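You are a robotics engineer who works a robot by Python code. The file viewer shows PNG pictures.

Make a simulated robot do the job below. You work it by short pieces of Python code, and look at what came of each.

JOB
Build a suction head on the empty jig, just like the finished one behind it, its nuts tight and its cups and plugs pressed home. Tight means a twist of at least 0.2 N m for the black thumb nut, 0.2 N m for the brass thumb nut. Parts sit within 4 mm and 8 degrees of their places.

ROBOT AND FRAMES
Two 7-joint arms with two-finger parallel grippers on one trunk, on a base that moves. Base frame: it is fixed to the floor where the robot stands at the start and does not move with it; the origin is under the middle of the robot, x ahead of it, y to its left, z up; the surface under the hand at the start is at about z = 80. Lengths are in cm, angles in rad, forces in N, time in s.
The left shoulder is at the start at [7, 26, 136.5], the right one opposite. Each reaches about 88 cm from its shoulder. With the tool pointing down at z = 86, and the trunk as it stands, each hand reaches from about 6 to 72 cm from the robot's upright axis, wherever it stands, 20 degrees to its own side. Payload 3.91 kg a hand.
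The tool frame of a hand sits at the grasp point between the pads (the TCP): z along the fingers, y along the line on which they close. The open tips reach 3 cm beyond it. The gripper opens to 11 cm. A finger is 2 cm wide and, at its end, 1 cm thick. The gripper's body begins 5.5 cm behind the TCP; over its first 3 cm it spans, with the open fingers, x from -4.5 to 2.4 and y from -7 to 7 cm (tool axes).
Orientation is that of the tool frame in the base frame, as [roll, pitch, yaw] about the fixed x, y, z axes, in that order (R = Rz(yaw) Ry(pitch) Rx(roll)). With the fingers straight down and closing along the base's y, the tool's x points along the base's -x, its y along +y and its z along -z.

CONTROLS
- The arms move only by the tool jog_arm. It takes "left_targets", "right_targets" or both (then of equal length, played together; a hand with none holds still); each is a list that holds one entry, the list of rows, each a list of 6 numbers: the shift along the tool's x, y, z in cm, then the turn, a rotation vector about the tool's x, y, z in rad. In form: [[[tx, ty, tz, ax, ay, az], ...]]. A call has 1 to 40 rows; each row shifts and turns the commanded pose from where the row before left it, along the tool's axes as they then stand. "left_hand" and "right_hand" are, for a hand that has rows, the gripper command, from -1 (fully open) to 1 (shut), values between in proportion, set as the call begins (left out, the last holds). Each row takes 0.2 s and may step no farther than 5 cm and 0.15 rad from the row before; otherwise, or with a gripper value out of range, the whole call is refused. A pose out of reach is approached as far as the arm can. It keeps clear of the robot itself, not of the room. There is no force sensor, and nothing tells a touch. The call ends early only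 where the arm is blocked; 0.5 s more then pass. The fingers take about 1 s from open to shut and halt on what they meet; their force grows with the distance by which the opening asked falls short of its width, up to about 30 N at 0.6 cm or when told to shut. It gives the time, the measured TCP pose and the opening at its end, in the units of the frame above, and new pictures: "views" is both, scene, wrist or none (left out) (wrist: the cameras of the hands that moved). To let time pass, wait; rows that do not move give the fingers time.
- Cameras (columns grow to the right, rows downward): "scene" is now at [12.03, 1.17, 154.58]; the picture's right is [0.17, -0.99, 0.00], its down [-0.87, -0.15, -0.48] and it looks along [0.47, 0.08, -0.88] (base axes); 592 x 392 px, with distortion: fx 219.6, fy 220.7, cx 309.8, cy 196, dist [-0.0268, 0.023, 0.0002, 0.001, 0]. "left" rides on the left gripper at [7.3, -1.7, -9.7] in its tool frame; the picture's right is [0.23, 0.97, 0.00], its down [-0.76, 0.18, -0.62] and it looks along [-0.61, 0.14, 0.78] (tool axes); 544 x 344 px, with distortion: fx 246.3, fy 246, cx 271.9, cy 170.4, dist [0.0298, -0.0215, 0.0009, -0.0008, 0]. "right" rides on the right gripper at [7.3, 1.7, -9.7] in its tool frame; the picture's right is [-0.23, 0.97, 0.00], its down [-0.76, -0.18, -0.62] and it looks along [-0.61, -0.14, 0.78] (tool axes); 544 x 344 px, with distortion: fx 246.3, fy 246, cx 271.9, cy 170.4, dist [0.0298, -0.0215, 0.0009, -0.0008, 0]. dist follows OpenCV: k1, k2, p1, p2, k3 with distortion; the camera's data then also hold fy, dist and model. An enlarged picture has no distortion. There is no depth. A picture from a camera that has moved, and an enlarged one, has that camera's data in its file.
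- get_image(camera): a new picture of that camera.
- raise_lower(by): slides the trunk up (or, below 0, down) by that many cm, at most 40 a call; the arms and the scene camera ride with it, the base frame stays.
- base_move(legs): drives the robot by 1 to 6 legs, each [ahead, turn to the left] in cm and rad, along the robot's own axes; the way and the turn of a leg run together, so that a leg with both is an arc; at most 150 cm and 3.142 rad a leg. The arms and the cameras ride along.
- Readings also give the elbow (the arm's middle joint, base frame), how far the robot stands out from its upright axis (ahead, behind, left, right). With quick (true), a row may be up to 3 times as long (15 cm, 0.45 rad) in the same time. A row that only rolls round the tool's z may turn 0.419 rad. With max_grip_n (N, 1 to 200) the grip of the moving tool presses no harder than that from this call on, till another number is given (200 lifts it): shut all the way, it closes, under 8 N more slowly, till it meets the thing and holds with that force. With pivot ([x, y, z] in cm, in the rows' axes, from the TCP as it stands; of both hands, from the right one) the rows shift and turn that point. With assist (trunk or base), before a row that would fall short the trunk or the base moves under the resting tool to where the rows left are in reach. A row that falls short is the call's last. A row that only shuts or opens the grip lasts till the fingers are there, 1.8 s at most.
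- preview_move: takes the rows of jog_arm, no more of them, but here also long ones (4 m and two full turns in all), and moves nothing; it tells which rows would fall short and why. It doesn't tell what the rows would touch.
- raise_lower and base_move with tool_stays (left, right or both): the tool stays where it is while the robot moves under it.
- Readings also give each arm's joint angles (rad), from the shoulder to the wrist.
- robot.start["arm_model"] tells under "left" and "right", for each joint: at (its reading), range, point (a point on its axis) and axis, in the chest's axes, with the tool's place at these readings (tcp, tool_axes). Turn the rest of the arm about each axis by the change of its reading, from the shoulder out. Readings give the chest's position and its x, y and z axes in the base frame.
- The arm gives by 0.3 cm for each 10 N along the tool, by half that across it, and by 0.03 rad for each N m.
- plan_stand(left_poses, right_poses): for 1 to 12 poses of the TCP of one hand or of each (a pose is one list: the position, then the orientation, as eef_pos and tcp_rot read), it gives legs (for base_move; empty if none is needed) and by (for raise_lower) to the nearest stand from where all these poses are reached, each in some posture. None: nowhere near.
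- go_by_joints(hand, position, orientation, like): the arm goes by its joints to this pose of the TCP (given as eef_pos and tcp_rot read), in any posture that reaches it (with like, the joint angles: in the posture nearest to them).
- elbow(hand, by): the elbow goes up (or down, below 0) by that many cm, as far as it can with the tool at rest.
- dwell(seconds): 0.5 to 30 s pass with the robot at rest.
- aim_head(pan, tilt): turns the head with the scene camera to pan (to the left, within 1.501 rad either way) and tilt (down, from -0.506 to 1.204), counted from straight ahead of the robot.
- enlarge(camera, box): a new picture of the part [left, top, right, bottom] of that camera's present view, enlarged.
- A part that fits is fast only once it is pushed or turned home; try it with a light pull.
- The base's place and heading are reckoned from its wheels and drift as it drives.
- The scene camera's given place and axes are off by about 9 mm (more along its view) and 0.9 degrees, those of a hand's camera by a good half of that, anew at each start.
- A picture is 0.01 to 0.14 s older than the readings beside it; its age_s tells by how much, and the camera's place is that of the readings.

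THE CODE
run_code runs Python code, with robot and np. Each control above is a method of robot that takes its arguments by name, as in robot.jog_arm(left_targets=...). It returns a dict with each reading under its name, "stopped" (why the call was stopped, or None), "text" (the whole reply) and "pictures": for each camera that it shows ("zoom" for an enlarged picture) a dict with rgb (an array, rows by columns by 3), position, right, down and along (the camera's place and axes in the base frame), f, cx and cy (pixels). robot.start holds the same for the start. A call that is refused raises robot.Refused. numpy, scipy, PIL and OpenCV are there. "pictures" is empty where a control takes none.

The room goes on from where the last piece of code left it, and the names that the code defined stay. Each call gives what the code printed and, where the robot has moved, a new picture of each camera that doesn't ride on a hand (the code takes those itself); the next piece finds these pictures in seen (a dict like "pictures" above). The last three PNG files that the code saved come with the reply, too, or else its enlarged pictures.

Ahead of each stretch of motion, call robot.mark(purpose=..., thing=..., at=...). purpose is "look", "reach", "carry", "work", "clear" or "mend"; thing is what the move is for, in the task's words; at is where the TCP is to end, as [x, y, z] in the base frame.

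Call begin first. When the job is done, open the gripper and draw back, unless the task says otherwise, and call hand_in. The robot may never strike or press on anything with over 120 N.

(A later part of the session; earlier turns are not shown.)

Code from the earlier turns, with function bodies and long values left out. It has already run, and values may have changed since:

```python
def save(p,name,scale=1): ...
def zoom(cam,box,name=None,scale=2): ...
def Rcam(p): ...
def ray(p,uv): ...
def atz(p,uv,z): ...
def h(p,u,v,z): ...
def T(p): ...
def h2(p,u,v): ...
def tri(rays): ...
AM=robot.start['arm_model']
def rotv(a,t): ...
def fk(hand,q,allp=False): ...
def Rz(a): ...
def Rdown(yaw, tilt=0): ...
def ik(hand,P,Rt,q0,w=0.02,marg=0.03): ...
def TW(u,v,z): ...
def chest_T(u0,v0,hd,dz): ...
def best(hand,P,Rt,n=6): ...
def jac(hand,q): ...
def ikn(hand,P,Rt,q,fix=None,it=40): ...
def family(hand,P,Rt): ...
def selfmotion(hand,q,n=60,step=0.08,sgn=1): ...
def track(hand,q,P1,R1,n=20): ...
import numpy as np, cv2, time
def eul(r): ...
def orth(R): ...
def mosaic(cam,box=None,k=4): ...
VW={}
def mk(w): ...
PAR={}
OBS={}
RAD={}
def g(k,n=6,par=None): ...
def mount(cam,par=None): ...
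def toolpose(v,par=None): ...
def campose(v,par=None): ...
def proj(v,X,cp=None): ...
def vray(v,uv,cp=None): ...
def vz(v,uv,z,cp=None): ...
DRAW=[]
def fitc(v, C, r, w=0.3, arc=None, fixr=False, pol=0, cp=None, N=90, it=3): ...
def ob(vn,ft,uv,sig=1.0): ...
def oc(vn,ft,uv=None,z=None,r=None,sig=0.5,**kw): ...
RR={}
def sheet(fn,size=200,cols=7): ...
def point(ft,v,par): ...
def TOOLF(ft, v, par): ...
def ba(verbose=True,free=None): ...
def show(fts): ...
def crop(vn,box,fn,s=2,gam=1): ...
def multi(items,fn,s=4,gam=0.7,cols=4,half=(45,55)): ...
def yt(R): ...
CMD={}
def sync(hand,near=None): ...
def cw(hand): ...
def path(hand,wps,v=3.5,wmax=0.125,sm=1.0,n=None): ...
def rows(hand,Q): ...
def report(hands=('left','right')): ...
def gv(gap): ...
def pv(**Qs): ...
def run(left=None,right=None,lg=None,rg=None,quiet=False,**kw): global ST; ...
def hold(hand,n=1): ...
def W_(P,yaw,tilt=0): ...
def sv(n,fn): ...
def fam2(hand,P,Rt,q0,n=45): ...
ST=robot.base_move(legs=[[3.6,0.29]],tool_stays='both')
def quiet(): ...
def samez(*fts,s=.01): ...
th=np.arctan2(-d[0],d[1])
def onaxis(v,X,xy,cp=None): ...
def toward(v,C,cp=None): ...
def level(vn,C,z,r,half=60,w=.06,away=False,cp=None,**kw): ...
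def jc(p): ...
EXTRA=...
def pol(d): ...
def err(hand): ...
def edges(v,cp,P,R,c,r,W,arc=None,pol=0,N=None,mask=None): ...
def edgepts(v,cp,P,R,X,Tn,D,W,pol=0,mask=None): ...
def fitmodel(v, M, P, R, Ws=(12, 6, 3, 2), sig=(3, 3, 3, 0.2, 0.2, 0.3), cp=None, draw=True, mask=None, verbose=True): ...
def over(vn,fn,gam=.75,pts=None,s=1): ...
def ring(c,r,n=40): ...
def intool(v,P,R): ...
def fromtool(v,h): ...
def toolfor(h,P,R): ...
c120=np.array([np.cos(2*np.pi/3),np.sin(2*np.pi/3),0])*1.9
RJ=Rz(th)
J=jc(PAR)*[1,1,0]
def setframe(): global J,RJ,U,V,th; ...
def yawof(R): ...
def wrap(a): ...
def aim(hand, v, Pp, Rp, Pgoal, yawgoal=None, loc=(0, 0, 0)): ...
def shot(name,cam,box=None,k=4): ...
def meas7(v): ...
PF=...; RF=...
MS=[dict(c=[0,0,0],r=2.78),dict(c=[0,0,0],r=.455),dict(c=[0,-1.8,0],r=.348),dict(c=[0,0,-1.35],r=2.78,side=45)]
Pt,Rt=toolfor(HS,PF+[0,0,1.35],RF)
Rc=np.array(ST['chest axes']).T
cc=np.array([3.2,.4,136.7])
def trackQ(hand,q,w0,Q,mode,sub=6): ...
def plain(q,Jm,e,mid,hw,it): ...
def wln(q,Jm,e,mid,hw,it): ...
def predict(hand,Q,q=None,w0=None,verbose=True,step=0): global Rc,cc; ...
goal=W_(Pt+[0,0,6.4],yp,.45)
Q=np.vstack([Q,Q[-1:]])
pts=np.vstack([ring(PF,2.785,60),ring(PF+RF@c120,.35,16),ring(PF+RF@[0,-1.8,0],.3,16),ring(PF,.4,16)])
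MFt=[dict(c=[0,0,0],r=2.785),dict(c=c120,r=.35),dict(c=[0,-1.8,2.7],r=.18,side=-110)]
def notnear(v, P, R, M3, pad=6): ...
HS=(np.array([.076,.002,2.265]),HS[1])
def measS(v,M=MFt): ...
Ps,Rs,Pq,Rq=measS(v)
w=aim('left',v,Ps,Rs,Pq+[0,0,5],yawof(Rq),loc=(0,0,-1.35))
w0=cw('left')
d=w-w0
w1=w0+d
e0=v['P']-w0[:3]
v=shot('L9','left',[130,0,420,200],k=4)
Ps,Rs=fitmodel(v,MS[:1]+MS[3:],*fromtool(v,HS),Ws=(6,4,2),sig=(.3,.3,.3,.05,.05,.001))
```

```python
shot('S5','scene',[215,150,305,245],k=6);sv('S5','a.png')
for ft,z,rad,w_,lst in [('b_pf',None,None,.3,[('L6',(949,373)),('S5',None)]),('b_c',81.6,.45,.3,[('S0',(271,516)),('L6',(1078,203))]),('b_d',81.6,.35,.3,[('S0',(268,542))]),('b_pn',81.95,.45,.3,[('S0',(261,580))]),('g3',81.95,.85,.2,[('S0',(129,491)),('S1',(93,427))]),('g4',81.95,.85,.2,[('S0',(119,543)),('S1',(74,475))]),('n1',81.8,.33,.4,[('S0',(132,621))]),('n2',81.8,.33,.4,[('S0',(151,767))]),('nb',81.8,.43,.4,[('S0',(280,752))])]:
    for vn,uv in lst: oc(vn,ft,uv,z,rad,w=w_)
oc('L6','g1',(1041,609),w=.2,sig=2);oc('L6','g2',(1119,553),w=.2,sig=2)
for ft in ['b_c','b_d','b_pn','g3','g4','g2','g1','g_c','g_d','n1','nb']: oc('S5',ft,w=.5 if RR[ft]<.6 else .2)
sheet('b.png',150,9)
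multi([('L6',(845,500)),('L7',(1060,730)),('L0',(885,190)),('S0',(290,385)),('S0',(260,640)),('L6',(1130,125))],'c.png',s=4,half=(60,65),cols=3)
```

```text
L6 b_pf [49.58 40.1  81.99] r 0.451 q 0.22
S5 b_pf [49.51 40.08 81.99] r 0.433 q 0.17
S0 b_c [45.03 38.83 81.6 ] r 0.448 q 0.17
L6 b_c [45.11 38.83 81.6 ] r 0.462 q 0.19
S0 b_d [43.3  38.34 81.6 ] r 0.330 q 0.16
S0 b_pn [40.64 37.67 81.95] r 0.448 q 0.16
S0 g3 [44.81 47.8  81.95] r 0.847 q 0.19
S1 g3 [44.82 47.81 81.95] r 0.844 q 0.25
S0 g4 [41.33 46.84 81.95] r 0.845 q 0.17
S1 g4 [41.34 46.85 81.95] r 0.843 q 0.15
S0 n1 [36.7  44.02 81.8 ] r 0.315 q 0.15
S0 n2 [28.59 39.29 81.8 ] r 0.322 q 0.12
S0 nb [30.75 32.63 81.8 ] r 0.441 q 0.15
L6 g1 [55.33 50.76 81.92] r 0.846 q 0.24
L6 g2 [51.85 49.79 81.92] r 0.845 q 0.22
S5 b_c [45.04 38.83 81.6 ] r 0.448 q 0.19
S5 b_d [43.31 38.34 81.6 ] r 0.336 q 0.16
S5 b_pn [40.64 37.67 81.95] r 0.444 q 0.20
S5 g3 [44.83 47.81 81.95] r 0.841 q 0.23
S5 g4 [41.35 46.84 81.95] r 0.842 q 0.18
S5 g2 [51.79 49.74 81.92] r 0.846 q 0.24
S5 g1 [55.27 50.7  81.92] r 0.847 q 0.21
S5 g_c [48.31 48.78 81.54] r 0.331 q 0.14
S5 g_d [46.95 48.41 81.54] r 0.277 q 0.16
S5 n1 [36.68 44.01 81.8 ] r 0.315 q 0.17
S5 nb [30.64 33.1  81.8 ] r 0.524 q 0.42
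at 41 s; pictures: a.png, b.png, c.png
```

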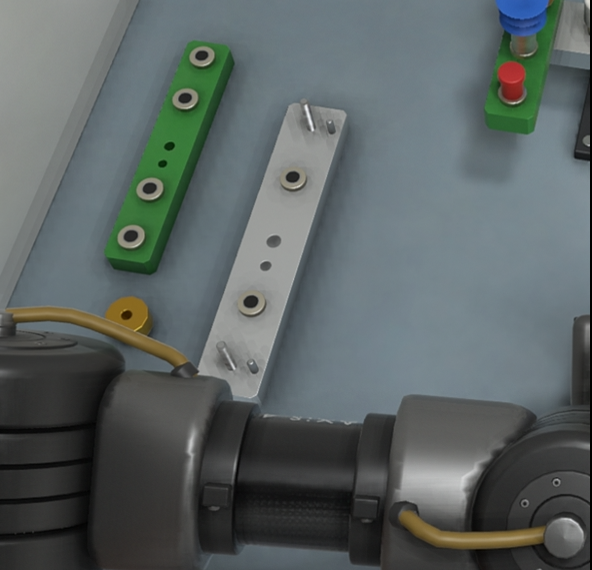

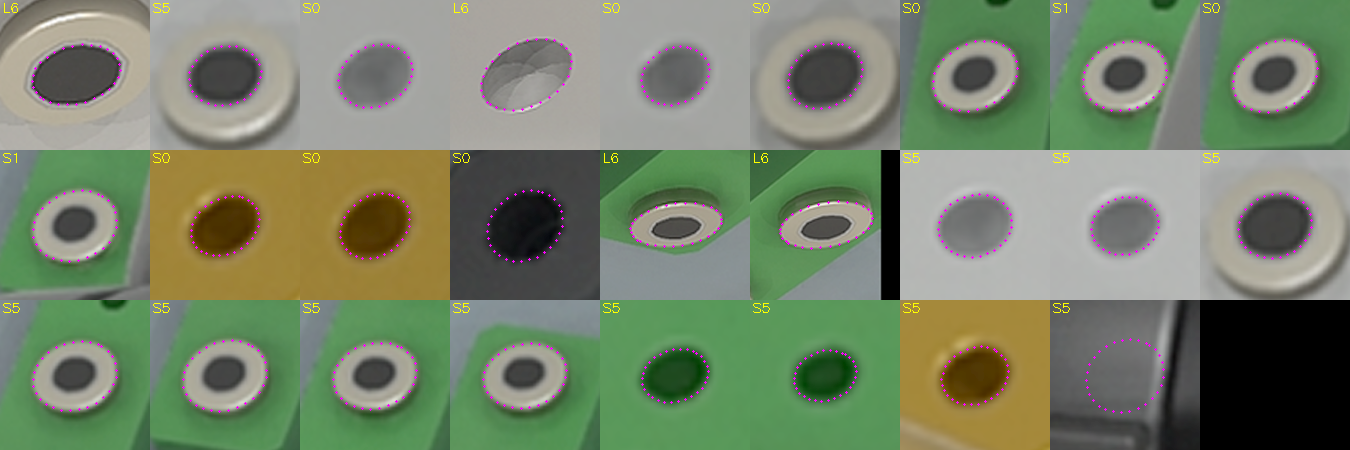

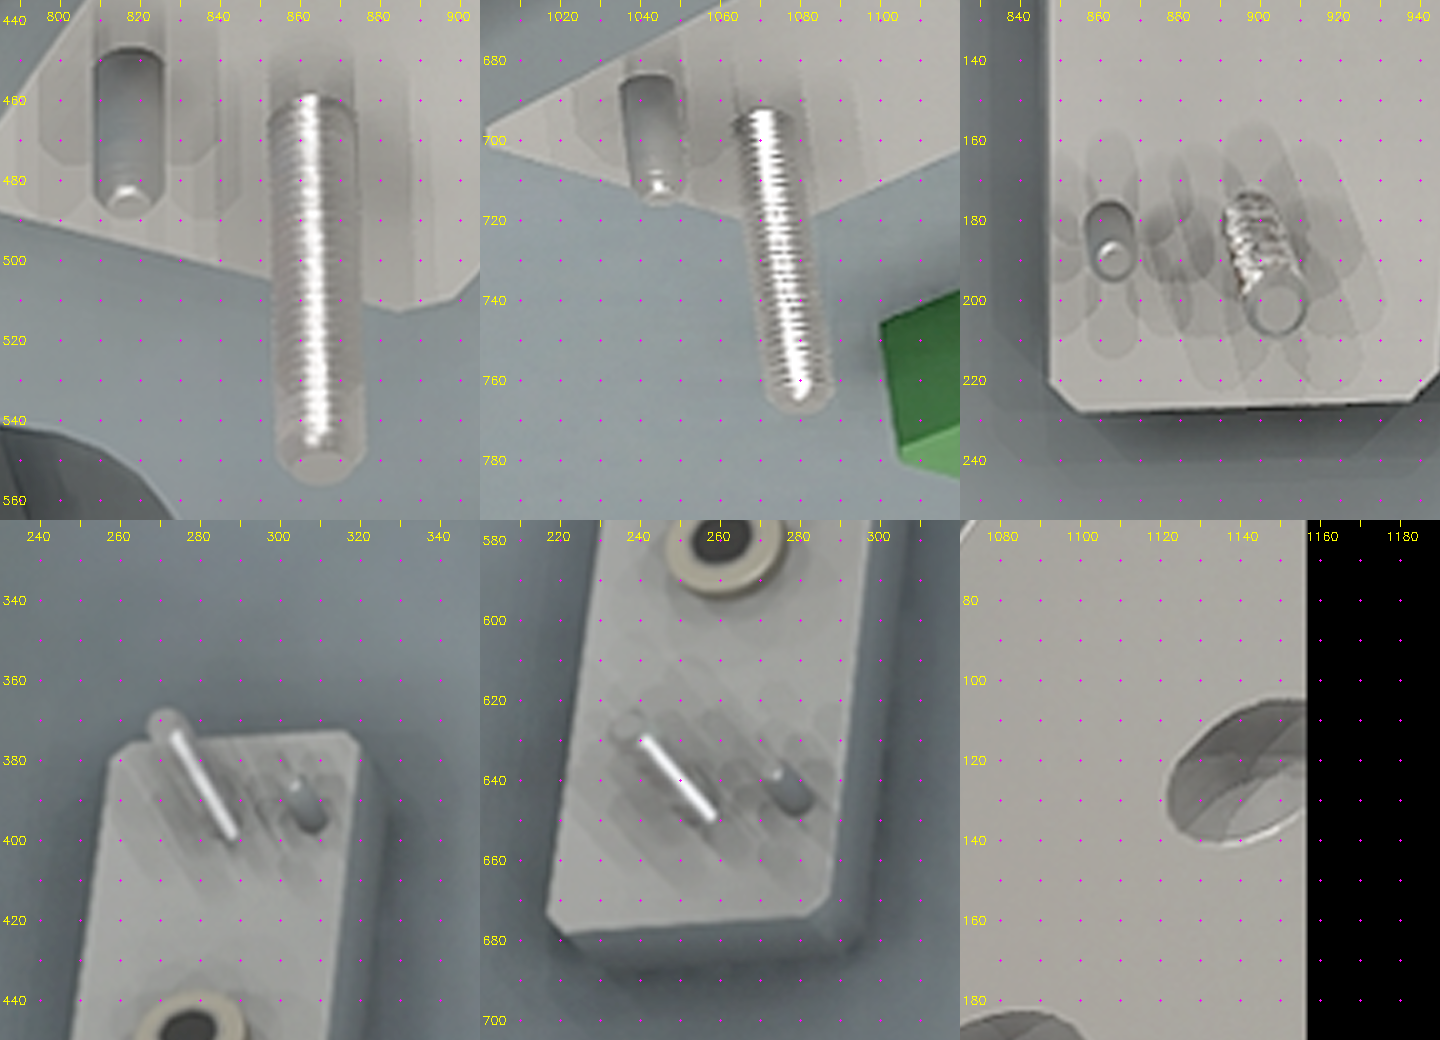

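```python
del OBS['S5','nb'];RAD.pop(('S5','nb'))
for vn,a,b in [('L6',(865.2,551.5),(817,485.5)),('L7',(1080,765),(1044.7,713.5)),('L0',(904.2,202),(863.2,190)),('S0',(271.3,370.5),(304.7,386))]:
    ob(vn,'b_st',a,1);ob(vn,'b_pt',b,1)
ob('S0','b_st2',(237,626),1)
ob('L7','jb2',(341.8,116.5),1.5);ob('L7','jb1',(735,272.5),1.5);ob('L9','jb2',(280.5,349),1.5);ob('L9','jb4',(981,228),1.5)
EXTRA+=[samez('b_c','b_d'),samez('b_pf','b_pn'),samez('g2','g3','g4'),samez('b_st','b_st2'),samez('n1','n2')]
with quiet(): ba()
setframe();ZJ=PAR['p_jtop'][2];show(['b_c','b_d','b_pf','b_pn','b_st','b_pt','b_st2','g1','g2','g_c','g_d','g3','g4','n1','n2','nb'])
d=PAR['p_b_pf']-PAR['p_b_pn'];yb=np.arctan2(d[1],d[0]);print(np.degrees(yb))
for f in ['b_d','b_pf','b_pn','b_st','b_pt','b_st2']: print(f,Rz(-yb)@(PAR['p_'+f]-PAR['p_b_c']))
for uv in [(847,220),(855,228),(938,225),(946,217),(847,100),(956,100)]: print(Rz(-yb)@(vz(VW['L0'],uv,PAR['p_b_c'][2])-PAR['p_b_c']))
def seq(hand,segs,dz=0,q=None,w0=None):
    global cc
    keep=cc.copy(),dict(CMD[hand]);cc=cc+[0,0,dz];q=np.array(ST[hand+'_joint angles']) if q is None else q
    if w0 is not None: CMD[hand]['w']=w0
    q=ikn(hand,Rc.T@(cw(hand)[:3]-cc),Rc.T@Rdown(*cw(hand)[3:]),q)[0];rg=np.array(AM[hand]['range'])
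    for nm,wps in segs:
        Q=path(hand,wps);qs=trackQ(hand,q,cw(hand),Q,plain,sub=2);q=qs[-1];CMD[hand]=dict(w=Q[-1])
        pts=np.array([[T(cc+Rc@p) for p in fk(hand,x,True)[2][[3,4]]] for x in qs]);mg=np.minimum(qs-rg[:,0],rg[:,1]-qs).min(0)
        print('%-9s elbow vmax %.1f j5 vmax %.1f end'%(nm,pts[:,0,1].max(),pts[:,1,1].max()),pts[-1,0].round(0),q.round(2),'margin j%d %.2f'%(mg.argmin()+1,mg.min()))
    cc=keep[0];CMD[hand]=keep[1]
def TT(u,v,z,yaw=0,tilt=0): return W_(TW(u,v,z),th+np.radians(yaw),tilt)
segs=[('tobeam',[TT(-1,0,94,8,.4),TT(6,25.8,92),TT(6,25.8,83.4)]),('beam',[TT(6,25.8,90),TT(2,12,95,45),TT(0,0,95,90),TT(0,0,90,90)]),
('tonut',[TT(0,0,95,90),TT(-6,16,95,45),TT(-9,23.7,90,0),TT(-9,23.7,83.5,0)]),('nut',[TT(-9,23.7,90,0),TT(-4,8,96,70),TT(0,0,95,110),TT(0,0,92,110)]),('screw',[TT(0,0,92,-180)]),('back',[TT(0,0,92,110)]),('screw',[TT(0,0,92,-180)]),
('togreen',[TT(0,0,97,-170),TT(10,30,95,-10),TT(12,34.5,90,0),TT(12,34.5,83.4,0)]),('green',[TT(12,34.5,92,0),TT(3,22,96,-90),TT(0,9,96,-180),TT(0,9,91.5,-180)])]
for dz in (0,6.1): print(dz);seq('left',segs,dz)
```

```text
J [45.6441 12.259   0.    ] 15.445015428119284 84.01214637029113
b_c [45.07 38.88 81.52] T [ 6.54 25.81 81.52] sd [0.08 0.1  0.16] r [0.448 0.463 0.449]
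b_d [43.33 38.4  81.52] T [ 4.74 25.81 81.52] sd [0.08 0.09 0.16] r [0.331 0.336]
b_pf [49.5  40.09 82.  ] T [11.13 25.79 82.  ] sd [0.06 0.05 0.08] r [0.448 0.447 0.45  0.433]
b_pn [40.62 37.66 82.  ] T [ 1.92 25.82 82.  ] sd [0.06 0.05 0.08] r [0.448 0.444]
b_st [53.55 41.19 84.54] T [15.33 25.78 84.54] sd [0.06 0.06 0.08] r []
b_pt [53.92 39.82 82.74] T [15.32 24.36 82.74] sd [0.06 0.05 0.09] r []
b_st2 [36.61 36.54 84.54] T [-2.24 25.81 84.54] sd [0.08 0.08 0.08] r []
g1 [55.25 50.7  81.94] T [19.49 34.5  81.94] sd [0.07 0.08 0.1 ] r [0.85  0.842 0.841 0.847 0.844 0.846]
g2 [51.77 49.74 81.94] T [15.88 34.5  81.94] sd [0.07 0.08 0.1 ] r [0.853 0.839 0.848 0.843 0.846]
g_c [48.29 48.78 81.56] T [12.28 34.5  81.56] sd [0.06 0.07 0.1 ] r [0.332 0.35  0.328 0.33 ]
g_d [46.94 48.41 81.56] T [10.88 34.5  81.56] sd [0.06 0.07 0.1 ] r [0.281 0.302 0.279 0.277]
g3 [44.83 47.83 81.94] T [ 8.68 34.5  81.94] sd [0.06 0.08 0.1 ] r [0.847 0.844 0.841]
g4 [41.35 46.87 81.94] T [ 5.07 34.5  81.94] sd [0.06 0.08 0.1 ] r [0.845 0.843 0.842]
n1 [36.54 43.77 82.25] T [-0.38 32.8  82.25] sd [0.26 0.46 0.8 ] r [0.314 0.313]
n2 [28.49 39.08 82.25] T [-9.39 30.42 82.25] sd [0.19 0.43 0.8 ] r [0.32]
nb [30.76 32.65 81.8 ] T [-8.92 23.62 81.8 ] sd [0.78 1.33 3.  ] r [0.441]
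15.275296535796112
b_d [-1.8025 -0.0077  0.    ]
b_pf [ 4.5895 -0.007   0.4819]
b_pn [-4.6159 -0.007   0.4819]
b_st [ 8.7882 -0.0133  3.0168]
b_pt [ 8.7839 -1.425   1.216 ]
b_st2 [-8.7833 -0.0315  3.0168]
[10.2668 -2.0145  0.    ]
[10.598  -1.6865  0.    ]
[10.5866  1.7275  0.    ]
[10.2773  2.0321  0.    ]
[ 5.9125 -1.9875  0.    ]
[6.0435 2.0815 0.    ]
0
tobeam    elbow vmax 34.1 j5 vmax 22.3 end [-22.  27. 102.] [ 0.32  0.07 -0.31  1.39  1.03 -1.76 -0.73] margin j6 -0.06
beam      elbow vmax 33.6 j5 vmax 21.8 end [-16.  21. 105.] [ 0.54 -0.06 -1.18  1.44  1.3  -2.06  1.45] margin j6 -0.22
tonut     elbow vmax 43.3 j5 vmax 22.3 end [-29.  39. 102.] [ 0.16  0.42 -0.94  1.85  1.49 -1.95 -0.52] margin j6 -0.25
nut       elbow vmax 43.3 j5 vmax 22.2 end [-14.  22. 106.] [ 0.61 -0.03 -1.26  1.49  1.34 -2.16  1.84] margin j6 -0.28
screw     elbow vmax 21.5 j5 vmax 4.8 end [-25.  15. 102.] [ 0.25 -0.24 -0.46  1.63 -0.25 -1.97 -2.4 ] margin j6 -0.15
back      elbow vmax 21.5 j5 vmax 4.8 end [-14.  22. 106.] [ 0.61 -0.03 -1.26  1.49  1.34 -2.16  1.84] margin j6 -0.15
screw     elbow vmax 21.5 j5 vmax 4.8 end [-25.  16. 102.] [ 0.25 -0.23 -0.46  1.64 -0.24 -1.97 -2.4 ] margin j6 -0.15
togreen   elbow vmax 31.8 j5 vmax 30.1 end [-17.  28. 104.] [ 0.45  0.06  0.07  1.16  0.58 -1.62 -0.65] margin j6 -0.11
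green     elbow vmax 31.8 j5 vmax 30.4 end [-27.  20. 100.] [ 0.18 -0.14 -0.31  1.79 -0.18 -2.   -2.63] margin j6 -0.14
6.1
tobeam    elbow vmax 28.3 j5 vmax 22.5 end [-24.  24. 107.] [ 0.27 -0.05 -0.04  1.24  0.6  -1.5  -0.53] margin j6 0.19
beam      elbow vmax 28.3 j5 vmax 22.1 end [-22.  16. 109.] [ 0.37 -0.2  -0.89  1.25  1.22 -1.75  1.26] margin j6 0.00
tonut     elbow vmax 37.5 j5 vmax 20.5 end [-36.  27. 105.] [-0.04  0.07 -0.39  1.65  1.25 -1.62 -0.84] margin j6 -0.06
nut       elbow vmax 37.5 j5 vmax 20.3 end [-19.  17. 110.] [ 0.46 -0.15 -1.05  1.27  1.41 -1.9   1.56] margin j6 -0.10
screw     elbow vmax 18.5 j5 vmax 6.6 end [-25.  15. 108.] [ 0.24 -0.25 -0.33  1.44 -0.69 -1.8  -2.07] margin j5 0.06
back      elbow vmax 18.5 j5 vmax 6.6 end [-19.  17. 110.] [ 0.46 -0.15 -1.05  1.27  1.41 -1.9   1.56] margin j5 0.06
screw     elbow vmax 18.5 j5 vmax 6.6 end [-25.  15. 108.] [ 0.24 -0.25 -0.33  1.44 -0.69 -1.8  -2.07] margin j5 0.06
togreen   elbow vmax 28.5 j5 vmax 31.3 end [-17.  28. 110.] [ 0.46  0.05  0.19  0.95  0.26 -1.41 -0.43] margin j6 0.04
green     elbow vmax 29.0 j5 vmax 31.3 end [-28.  18. 107.] [ 0.16 -0.2  -0.11  1.6  -0.7  -1.84 -2.3 ] margin j6 0.02
at 41 s; pictures: none, as the robot has not moved
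```

```python
for vn in ['L7','L8','S4']:
    v_=VW[vn];Ps_,Rs_=(fromtool(v_,HS) if vn[0]=='L' else (PF+[0,0,50],np.eye(3)))
    Pq,Rq=fitmodel(v_,MFt if vn[0]=='L' else MFt[:2],PF,RF,Ws=(12,6,3,2),sig=(.3,.3,.3,.002,.002,.02),mask=notnear(v_,Ps_,Rs_,np.vstack([ring([0,0,0],2.8),ring([0,0,-1.35],2.8)])) if vn[0]=='L' else None,draw=False,verbose=False)
    for ft,c in [('F_c',[0,0,0]),('F_h',c120),('F_d',[0,-1.8,2.7])]:
        PAR.setdefault('p_'+ft,Pq+Rq@c);ob(vn,ft,proj(v_,Pq+Rq@c),.8)
ob('L8','jb2',(332.5,161.5),1.5);ob('L8','jb1',(734,320),2.5);ob('L8','jb4',(949,19),2.5)
EXTRA+=[samez('F_c','F_h'),lambda p:(p['p_F_c'][2]-p['p_jtop'][2]-1.1)/.05]
ba();setframe();ZJ=PAR['p_jtop'][2];show(['F_c','F_h','F_d']);PF=PAR['p_F_c'].copy();print(pol(PAR['p_F_d']-PF),pol(PAR['p_F_h']-PF))
robot.mark(purpose='clear',thing='spacer',at=[float(x) for x in cw('left')[:3]+[0,0,6.1]])
run(left=hold('left'),lg=gv(6.9))
z0=ST['chest position'][2];ST=robot.raise_lower(by=6.1);print(ST['chest position'],ST['trunk travel left (down, up)'])
cc[2]+=6.1
for hd in CMD: CMD[hd]['w'][2]+=6.1
report()
```

```text
BA cost 65.6, obs 390, par 289
g_screw [ 2.3144  4.5895  2.5185 -6.3996] [0.034  0.0175 0.0099 0.0536]
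g_tip [0.9589 2.9571 0.0487] [0.0106 0.0469 0.0154]
m_left [-0.2389  0.3302  0.5401  0.0066  0.0003 -0.0033] [0.0348 0.0106 0.054  0.0022 0.001  0.0007]
m_right [-0.238  -0.9221  0.1453  0.0046 -0.0038 -0.0067] [0.0354 0.0102 0.0543 0.002  0.0011 0.0007]
m_scene [ 0.4028  0.3118  1.2422  0.0068  0.013  -0.0227] [0.1217 0.1627 0.1004 0.0021 0.0015 0.0012]
s_0 [-0.0567  0.0303  0.0025] [0.0497 0.0695 0.001 ]
J [45.657  12.2598  0.    ] 15.403243955544506 84.03294220191465
F_c [45.73 12.31 85.14] T [ 0.09  0.03 85.14] sd [0.06 0.04 0.09] r []
F_h [44.37 13.64 85.14] T [-0.87  1.67 85.14] sd [0.06 0.05 0.09] r []
F_d [46.18 10.56 87.9 ] T [ 0.05 -1.78 87.9 ] sd [0.1  0.05 0.13] r []
[  1.807 -75.731   2.755] [  1.902 135.653   0.   ]
left P [44.85 11.89 88.42] T [-0.88 -0.14 88.42] err [-0.1   0.18 -0.06] [-0.003  0.001  0.   ] gap 6.86 q [0.536, 0.101, -1.503, 1.669, 0.901, -1.691, 0.75] elbowT [-17.  26. 105.]
t 41.7 chest [3.26, 0.38, 136.83] stopped: None
[3.23, 0.34, 142.79] [-93.9, 0.1]
left P [44.81 11.88 94.62] T [-0.92 -0.14 94.62] err [-0.14  0.17  0.04] [-0.003  0.001  0.   ] gap 6.86 q [0.541, 0.099, -1.508, 1.667, 0.915, -1.695, 0.742] elbowT [-17.  26. 110.]
right P [ 61.51 -25.43  97.24] T [  5.27 -40.55  97.24] err [ 0.19  0.01 -0.36] [-0.002 -0.003 -0.005] gap 7.01 q [1.473, 0.787, -2.152, 1.548, -0.92, -0.059, -0.349] elbowT [-10. -51. 138.]
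t 43.1 chest [3.23, 0.34, 142.79] stopped: None
at 43 s; pictures: scene
```

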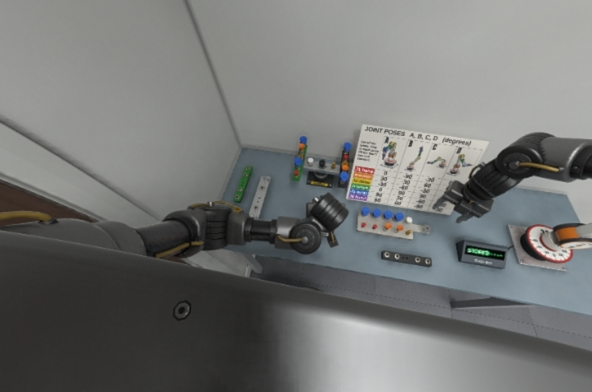

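```python
def safe(hand,Q,vlim=32.5):
    qs=trackQ(hand,ST[hand+'_joint angles'],cw(hand),Q,plain,sub=3);rg=np.array(AM[hand]['range'])
    pts=np.array([[T(cc+Rc@p) for p in fk(hand,x,True)[2][[3,4]]] for x in qs]);mg=np.minimum(qs-rg[:,0],rg[:,1]-qs).min(0)
    print('  model: elbow vmax %.1f end'%pts[:,0,1].max(),pts[-1,0].round(0),qs[-1].round(2),'margin j%d %.2f'%(mg.argmin()+1,mg.min()))
    ok=pv(**{hand:Q[:40]})
    return ok and (hand=='right' or (pts[:,0,1].max()<vlim and (mg.min()>0.04 or pts[:,0,1].max()<26)))
bc=PAR['p_b_c'].copy();e=np.array([-.05,.18,.05]);w=cw('left')
G=np.r_[bc[:2],83.25]-e
Q=path('left',[W_(TW(2,7,94.5),w[3]-.05,.33),W_(TW(6,22,90.5),yb,.04),W_(G+[0,0,4.3],yb),W_(G+[0,0,2.1],yb)],v=[3.2,3.2,2.5,1.6])
robot.mark(purpose='reach',thing='beam',at=[float(x) for x in G])
if safe('left',Q): run(left=Q)
v=shot('L10','left',[170,0,390,230],k=4)
# beam model: origin centre hole on top face, x to the far end as it lies (dowel hole at -x), pins at -y
MB=[dict(c=[0,0,0],r=.455),dict(c=[-1.8,0,0],r=.345),dict(c=[4.6,0,.45],r=.45),dict(c=[-4.6,0,.45],r=.45)]+[dict(a=[a,2.02*s,0],b=[b,2.02*s,0],n=[0,s,0]) for s in (1,-1) for a,b in [(-7,-2.2),(3,9)]]
Pb,Rb=fitmodel(v,MB,bc,Rz(yb),Ws=(16,8,4,2),sig=(1,1,.3,.005,.005,.05));over('L10','a.png')
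```

```text
model: elbow vmax 28.5 end [-24.  24. 107.] [ 0.28 -0.02 -0.09  1.3   0.57 -1.58 -0.47] margin j6 0.28
preview {'left': 13} every row is in reach
left P [45.12 38.96 85.32] T [ 6.57 25.88 85.32] err [-0.01  0.26  0.02] [ 0.002 -0.004 -0.002] gap 6.86 q [0.271, -0.017, -0.079, 1.306, 0.539, -1.574, -0.447] elbowT [-24.  25. 107.]
t 46.1 chest [3.2, 0.37, 142.79] stopped: None
fit L10 P [45.188 38.945 81.367] rpy [-0.06 -0.24 15.21] sd [0.013 0.005 0.017 0.005 0.003 0.001] 24:-0.9/0.9 24:-1.0/1.1 24:-0.1/2.1 24:-0.8/2.6 38:0.1/0.1 47:0.1/0.1 31:0.1/0.1 48:0.0/0.1
at 46 s; pictures: scene, a.png
```

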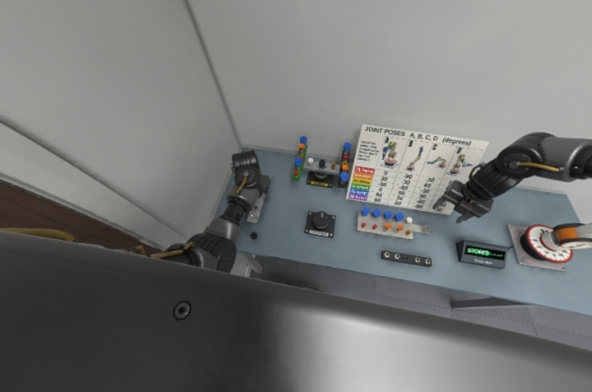

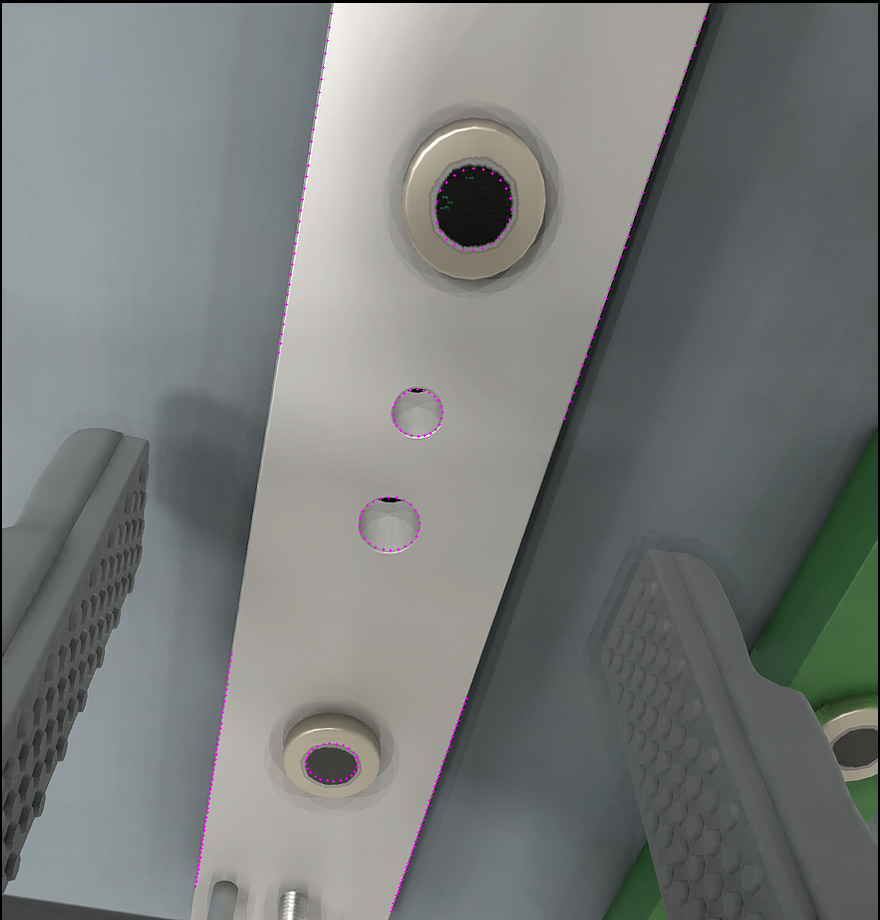

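```python
for ft in ['b_c','b_d','b_pf','b_pn']: oc('L10',ft,w=.25,sig=.7)
sheet('b.png',250,4);ba(False);setframe();ZJ=PAR['p_jtop'][2];PF=PAR['p_F_c'].copy();show(['b_c','b_d','b_pf','b_pn'])
d=PAR['p_b_pf']-PAR['p_b_pn'];yb=np.arctan2(d[1],d[0]);print(np.degrees(yb));bc=PAR['p_b_c'].copy()
for f in ['b_d','b_pf','b_pn','b_st','b_pt','b_st2']: print(f,Rz(-yb)@(PAR['p_'+f]-bc))
for s in (1,-1):
    X,n,E=edgepts(v,campose(v),bc,Rz(yb),np.array([[x,2.0*s,0] for x in np.r_[np.linspace(-6,-2.2,10),np.linspace(3,8,10)]]),np.array([[1,0,0.]]*20),np.array([[0,s,0.]]*20),6)
    print(np.array([(Rz(-yb)@(vz(v,e_,bc[2])-bc))[1] for e_ in E]).round(3))
```

```text
L10 b_c [45.12 38.9  81.54] r 0.465 q 0.42
L10 b_d [43.38 38.43 81.54] r 0.357 q 0.34
L10 b_pf [49.55 40.11 82.02] r 0.451 q 0.30
L10 b_pn [40.67 37.69 82.02] r 0.448 q 0.26
BA cost 66.0, obs 398, par 295
J [45.6627 12.2636  0.    ] 15.397764968872965 84.02967510696286
b_c [45.08 38.88 81.54] T [ 6.51 25.81 81.54] sd [0.05 0.04 0.08] r [0.448 0.463 0.448 0.465]
b_d [43.35 38.4  81.54] T [ 4.71 25.82 81.54] sd [0.05 0.04 0.08] r [0.331 0.336 0.357]
b_pf [49.52 40.09 82.01] T [11.11 25.8  82.01] sd [0.05 0.04 0.07] r [0.448 0.447 0.45  0.433 0.451]
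b_pn [40.64 37.67 82.01] T [ 1.91 25.83 82.01] sd [0.04 0.04 0.07] r [0.448 0.444 0.448]
15.260597696737008
b_d [-1.7974 -0.0027 -0.0001]
b_pf [4.598  0.0009 0.4682]
b_pn [-4.6014  0.0009  0.4681]
b_st [ 8.7951 -0.0064  3.0052]
b_pt [ 8.7911 -1.4176  1.2032]
b_st2 [-8.7693 -0.0244  3.0052]
[1.992 1.993 1.991 1.993 1.993 1.994 1.993 1.992 1.988 1.99  1.992 1.993 1.991 1.992 1.992 1.993 1.991 1.992 1.993 1.993]
[-1.977 -1.979 -1.98  -1.98  -1.987 -1.985 -1.983 -1.983 -1.988 -1.985 -1.997 -1.99  -1.985 -1.989 -1.997 -1.991 -1.995 -1.998 -2.    -1.999]
at 46 s; pictures: b.png
```

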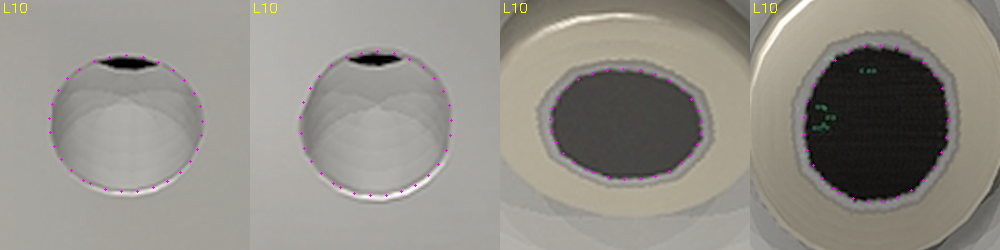

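```python
MB=[dict(c=[0,0,0],r=.462),dict(c=[-1.8,0,0],r=.355),dict(c=[4.6,0,.468],r=.45),dict(c=[-4.6,0,.468],r=.45)]+[dict(a=[a,1.99*s,0],b=[b,1.99*s,0],n=[0,s,0],w=.6) for s in (1,-1) for a,b in [(-7,-2.2),(4,9)]]
Pt,Rt=toolpose(v);w=cw('left');G=np.r_[bc[:2],bc[2]-1.52+3.25];print(G-Pt);w[:3]+=(G-Pt)
run(left=path('left',[w],v=1.1,sm=.5),lg=gv(5.6))
run(left=hold('left'),lg=1)
v=shot('L11','left',[170,0,390,230],k=4)
Pb,Rb=fitmodel(v,MB,bc,Rz(yb),Ws=(16,8,4,2),sig=(1,1,.3,.02,.02,.05));over('L11','a.png')
HB=intool(v,Pb,Rb);print(HB)
yF=np.arctan2(*(PAR['p_F_d']-PF)[[1,0]])+np.pi/2;print(np.degrees(yF))
ZS=PF[2]+1.35
Pt,Rt=toolfor(HB,[PF[0],PF[1],ZS+1.5],Rz(yF+np.pi/2));yp=yt(Rt)[0];print(Pt,yt(Rt))
w=cw('left')
Q=path('left',[W_(w[:3]+[0,0,4.5],w[3]),W_(TW(3,20,92),w[3]+.12),W_(TW(1,13,94.5),w[3]+.55),W_(Pt+[0,0,5.0]-e,yp)],v=[2,2.6,2.6,2.6])
safe('left',Q)
for w_ in Q:
    R_=Rdown(w_[3],w_[4])@HB[1];P_=w_[:3]+Rdown(w_[3],w_[4])@HB[0];print(T(P_+R_@[10.6,0,-1.5]).round(1),T(P_+R_@[-10.6,0,-1.5]).round(1))
```

```text
[ 0.0165 -0.0672 -2.0431]
left P [45.06 38.71 83.29] T [ 6.44 25.66 83.29] err [-0.08  0.08  0.03] [ 0.001 -0.003 -0.002] gap 5.56 q [0.278, -0.045, -0.033, 1.23, 0.511, -1.497, -0.456] elbowT [-24.  24. 107.]
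t 47.1 chest [3.23, 0.34, 142.79] stopped: None
left P [45.15 38.86 83.13] T [ 6.57 25.78 83.13] err [ 0.01  0.23 -0.13] [ 0.001 -0.003 -0.002] gap 3.95 q [0.278, -0.045, -0.03, 1.229, 0.51, -1.497, -0.456] elbowT [-24.  24. 107.]
t 47.6 chest [3.21, 0.36, 142.79] stopped: None
fit L11 P [45.192 38.895 81.45 ] rpy [ 0.18 -0.15 15.24] sd [0.01  0.006 0.018 0.008 0.003 0.001] 24:-0.3/0.4 24:-0.6/0.7 24:0.1/0.3 24:0.2/0.4 38:-0.1/0.1 17:-0.2/0.2 32:0.0/0.3 24:-0.2/0.2
(array([-0.0063,  0.0008,  1.7123]), array([[-1.    ,  0.0003, -0.0011],
       [ 0.0003,  1.    , -0.0021],
       [ 0.0011, -0.0021, -1.    ]]))
14.274953448700881
[45.7355 12.3073 89.6996] (np.float64(1.8196097750192293), np.float64(0.0011405156822530277))
  model: elbow vmax 28.1 end [-19.  19. 110.] [ 0.46 -0.09 -1.05  1.43  1.14 -1.96  1.47] margin j6 0.04
preview {'left': 19} every row is in reach
[17.1 25.5 80.3] [-4.1 25.6 80.3]
[17.1 25.5 82. ] [-4.1 25.6 82. ]
[17.1 25.5 83.9] [-4.1 25.5 83.9]
[16.3 24.6 85.5] [-4.9 24.  85.5]
[15.1 23.2 86.9] [-6.  21.8 86.9]
[14.  21.8 88.3] [-7.1 19.5 88.3]
[13.  20.8 89.2] [-7.8 16.6 89.3]
[12.1 20.  90. ] [-8.  13.4 90. ]
[11.1 19.3 90.7] [-8.1 10.1 90.7]
[10.  18.5 91.2] [-7.9  7.1 91.2]
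[ 9.  17.9 91.3] [-7.3  4.4 91.3]
[ 8.  17.2 91.3] [-6.5  1.8 91.3]
[ 6.9 16.4 91.3] [-5.6 -0.6 91.4]
[ 5.7 15.5 91.4] [-4.6 -3.  91.4]
[ 4.4 14.5 91.4] [-3.6 -5.1 91.4]
[ 3.1 13.3 91.4] [-2.5 -7.2 91.4]
[ 1.7 11.9 91.4] [-1.3 -9.1 91.4]
[ 0.5 10.7 91.4] [ -0.3 -10.5  91.4]
[ 0.3 10.4 91.4] [ -0.1 -10.8  91.4]
at 48 s; pictures: scene, a.png
```

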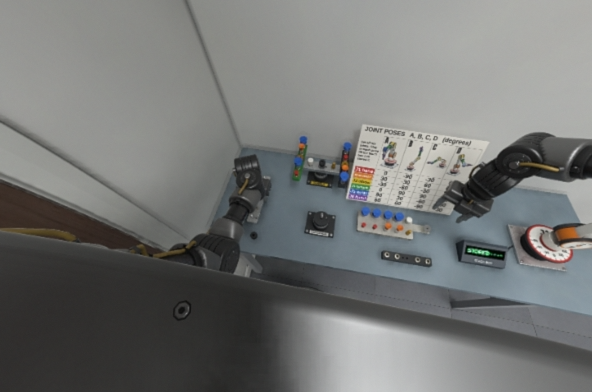

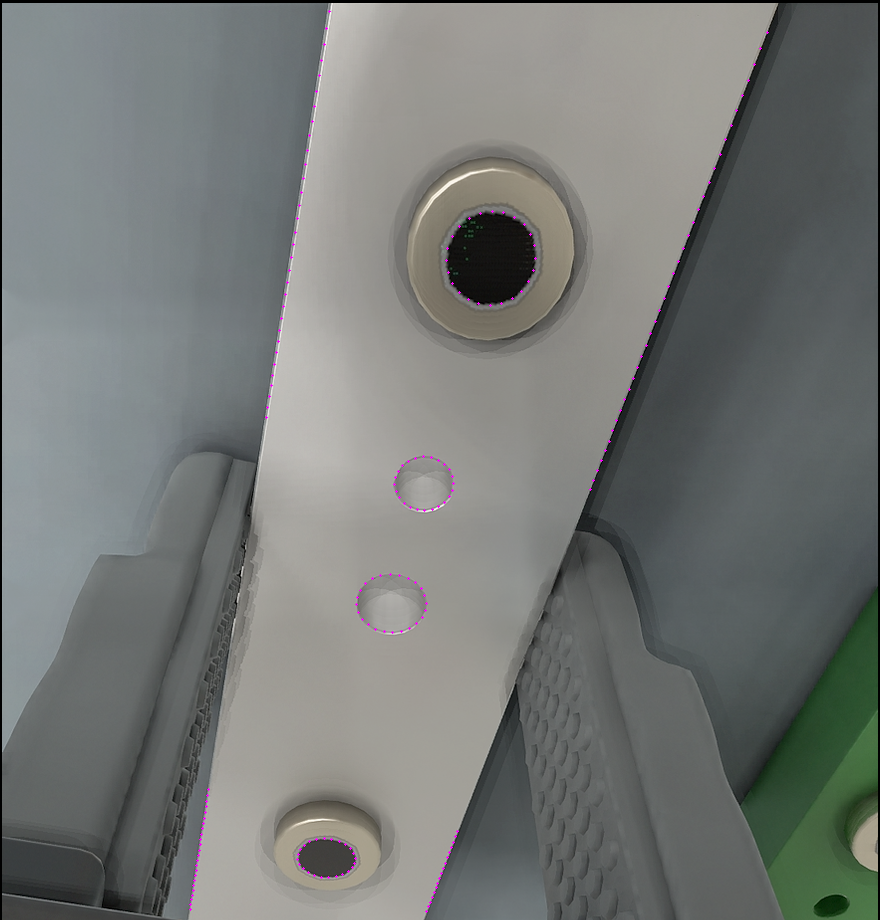

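```python
Q=path('left',[W_(w[:3]+[0,0,4.5],w[3]),W_(TW(4.5,20,91.5),w[3]+.15),W_(TW(2.5,12,94.1),w[3]+.65),W_(Pt+[0,0,4.65]-[0,.15,0],yp)],v=[2,2.6,2.6,2.6]);Q=np.vstack([Q,Q[-1:]])
robot.mark(purpose='carry',thing='beam',at=[float(x) for x in Pt])
if safe('left',Q): run(left=Q)
v=shot('L12','left',[100,0,420,230],k=4)
Pb,Rb=fitmodel(v,MB,*fromtool(v,HB),Ws=(8,4,2),sig=(.3,.3,.3,.03,.03,.02));print(intool(v,Pb,Rb))
over('L12','a.png',.7,proj(v,np.vstack([ring(PAR['p_jb%d'%i],.4,14) for i in (1,2,3,4)]+[ring([PF[0],PF[1],ZS],2.78,50),ring(J+[0,0,ZJ-3],2.95,50)])))
shot('S6','scene',[280,180,370,240],k=6);sv('S6','b.png')
```

```text
model: elbow vmax 27.0 end [-19.  19. 110.] [ 0.47 -0.09 -1.07  1.41  1.19 -1.96  1.43] margin j6 0.05
preview {'left': 19} every row is in reach
left P [45.56 12.29 94.43] T [-0.09  0.05 94.43] err [-0.18  0.13  0.08] [-0.003 -0.001 -0.001] gap 3.95 q [0.302, -0.124, -0.742, 1.539, 0.412, -1.864, 1.909] elbowT [-24.  19. 108.]
t 52.7 chest [3.18, 0.4, 142.89] stopped: None
fit L12 P [45.523 12.265 92.687] rpy [ -0.36  -0.16 104.12] sd [0.007 0.011 0.02  0.003 0.009 0.001] 24:0.0/0.3 24:-0.4/0.5 24:-0.4/0.4 24:-0.3/0.6 38:0.1/0.2 17:0.2/0.2 32:0.2/0.4 24:-0.1/0.2
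(array([-0.0408,  0.0049,  1.7597]), array([[-1.    , -0.0008,  0.0053],
       [-0.0008,  1.    ,  0.0061],
       [-0.0053,  0.0061, -1.    ]]))
at 53 s; pictures: scene, a.png, b.png
```

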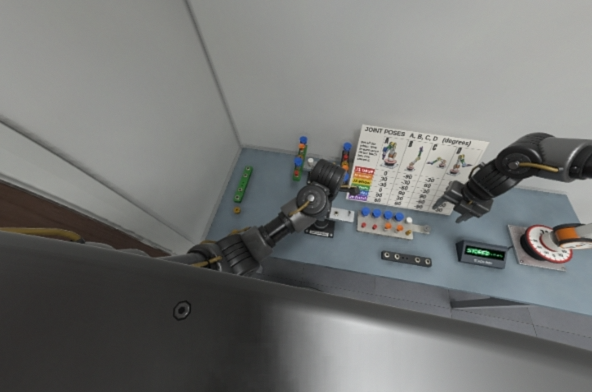

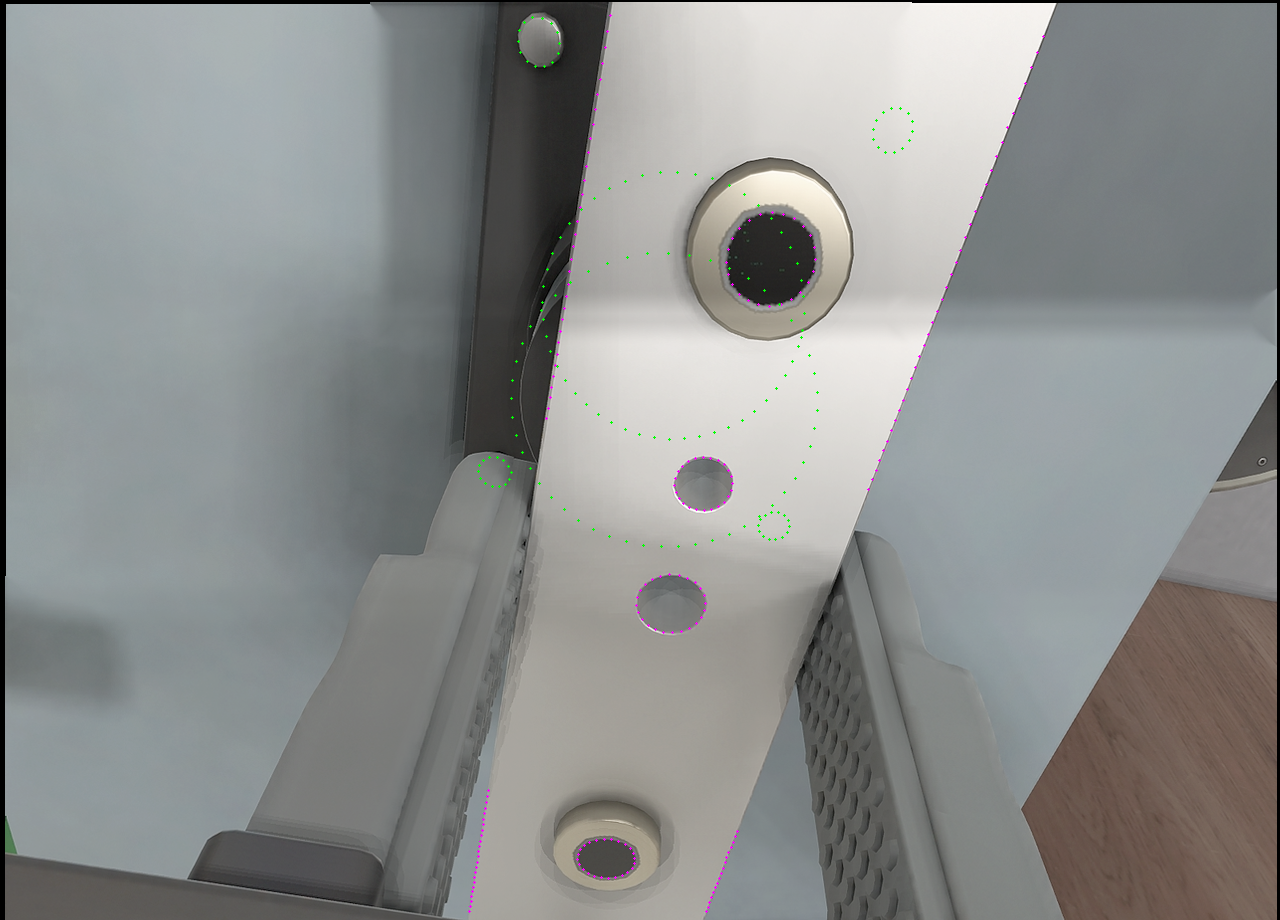

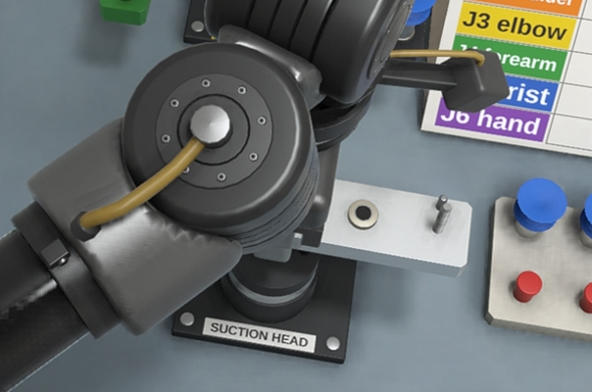

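```python
def vlines(v,c,r,z0,z1,P,R,**kw):
    d=R.T@(campose(v)[0]-P)-np.array([c[0],c[1],0]);d[2]=0;D=np.linalg.norm(d);d/=D;n=np.array([-d[1],d[0],0]);k=r/D;out=[]
    for s in (1,-1):
        m=k*d+s*np.sqrt(1-k*k)*n;b=np.array([c[0],c[1],0])+r*m;out.append(dict(a=b+[0,0,z0],b=b+[0,0,z1],n=m,**kw))
    return out
v9=VW['L9'];RF=Rz(yF)
M_=[dict(c=[0,0,-1.1],r=2.79,side=65),dict(c=[0,-1.8,2.72],r=.18,side=-100)]+vlines(v9,[0,0],.4,1.7,2.6,PF,RF)+vlines(v9,[0,-1.8],.3,1.7,2.3,PF,RF)
Pq,Rq=fitmodel(v9,M_,PF,RF,Ws=(10,5,3,2),sig=(.3,.3,.02,.001,.001,.03));print(T(Pq))
Pq2,Rq2=fitmodel(v9,[dict(c=[0,0,0],r=2.95,side=60),dict(c=[0,0,-3],r=2.95,side=40,w=.5)],J+[0,0,ZJ],RJ,Ws=(5,3,2),sig=(.3,.3,.02,.001,.001,.001));print(T(Pq2))
Pq2,Rq2=fitmodel(v9,MS[:1]+MS[3:],PF+[-.1,0,1.35],RJ,Ws=(6,3,2),sig=(.3,.3,.3,.003,.003,.001));print(T(Pq2))
over('L9','a.png',.6)
for ft in ['jb3','jb4']: oc('S6',ft,w=.5,sig=1)
DRAW.clear();ob('L12','jb2',(540,41),1)
multi([('L12',(545,340)),('L12',(540,90))],'b.png',s=4,half=(70,130),cols=2,gam=.5)
```

```text
fit L9 P [45.704 12.291 85.145] rpy [-0.   0.  15.6] sd [0.015 0.01  0.018 0.001 0.001 0.019] 36:-0.1/0.2 13:-0.5/1.5 5:0.8/0.8 7:0.9/0.9 6:0.1/0.1 6:0.1/0.1
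[ 0.047   0.0151 85.145 ]
fit L9 P [45.712 12.309 84.029] rpy [ 0.  -0.  15.4] sd [0.016 0.013 0.02  0.001 0.001 0.001] 33:0.0/0.4 22:0.5/1.3
[ 0.0593  0.031  84.0287]
fit L9 P [45.66  12.249 86.625] rpy [-0.11  0.05 15.4 ] sd [0.019 0.013 0.017 0.002 0.003 0.001] 91:0.1/0.7 25:-0.2/0.3
[-0.0062 -0.0137 86.6247]
S6 jb3 [43.41  6.86 81.21] r 0.406 q 0.14
S6 jb4 [40.97 15.74 81.21] r 0.427 q 0.19
at 53 s; pictures: a.png, b.png
```

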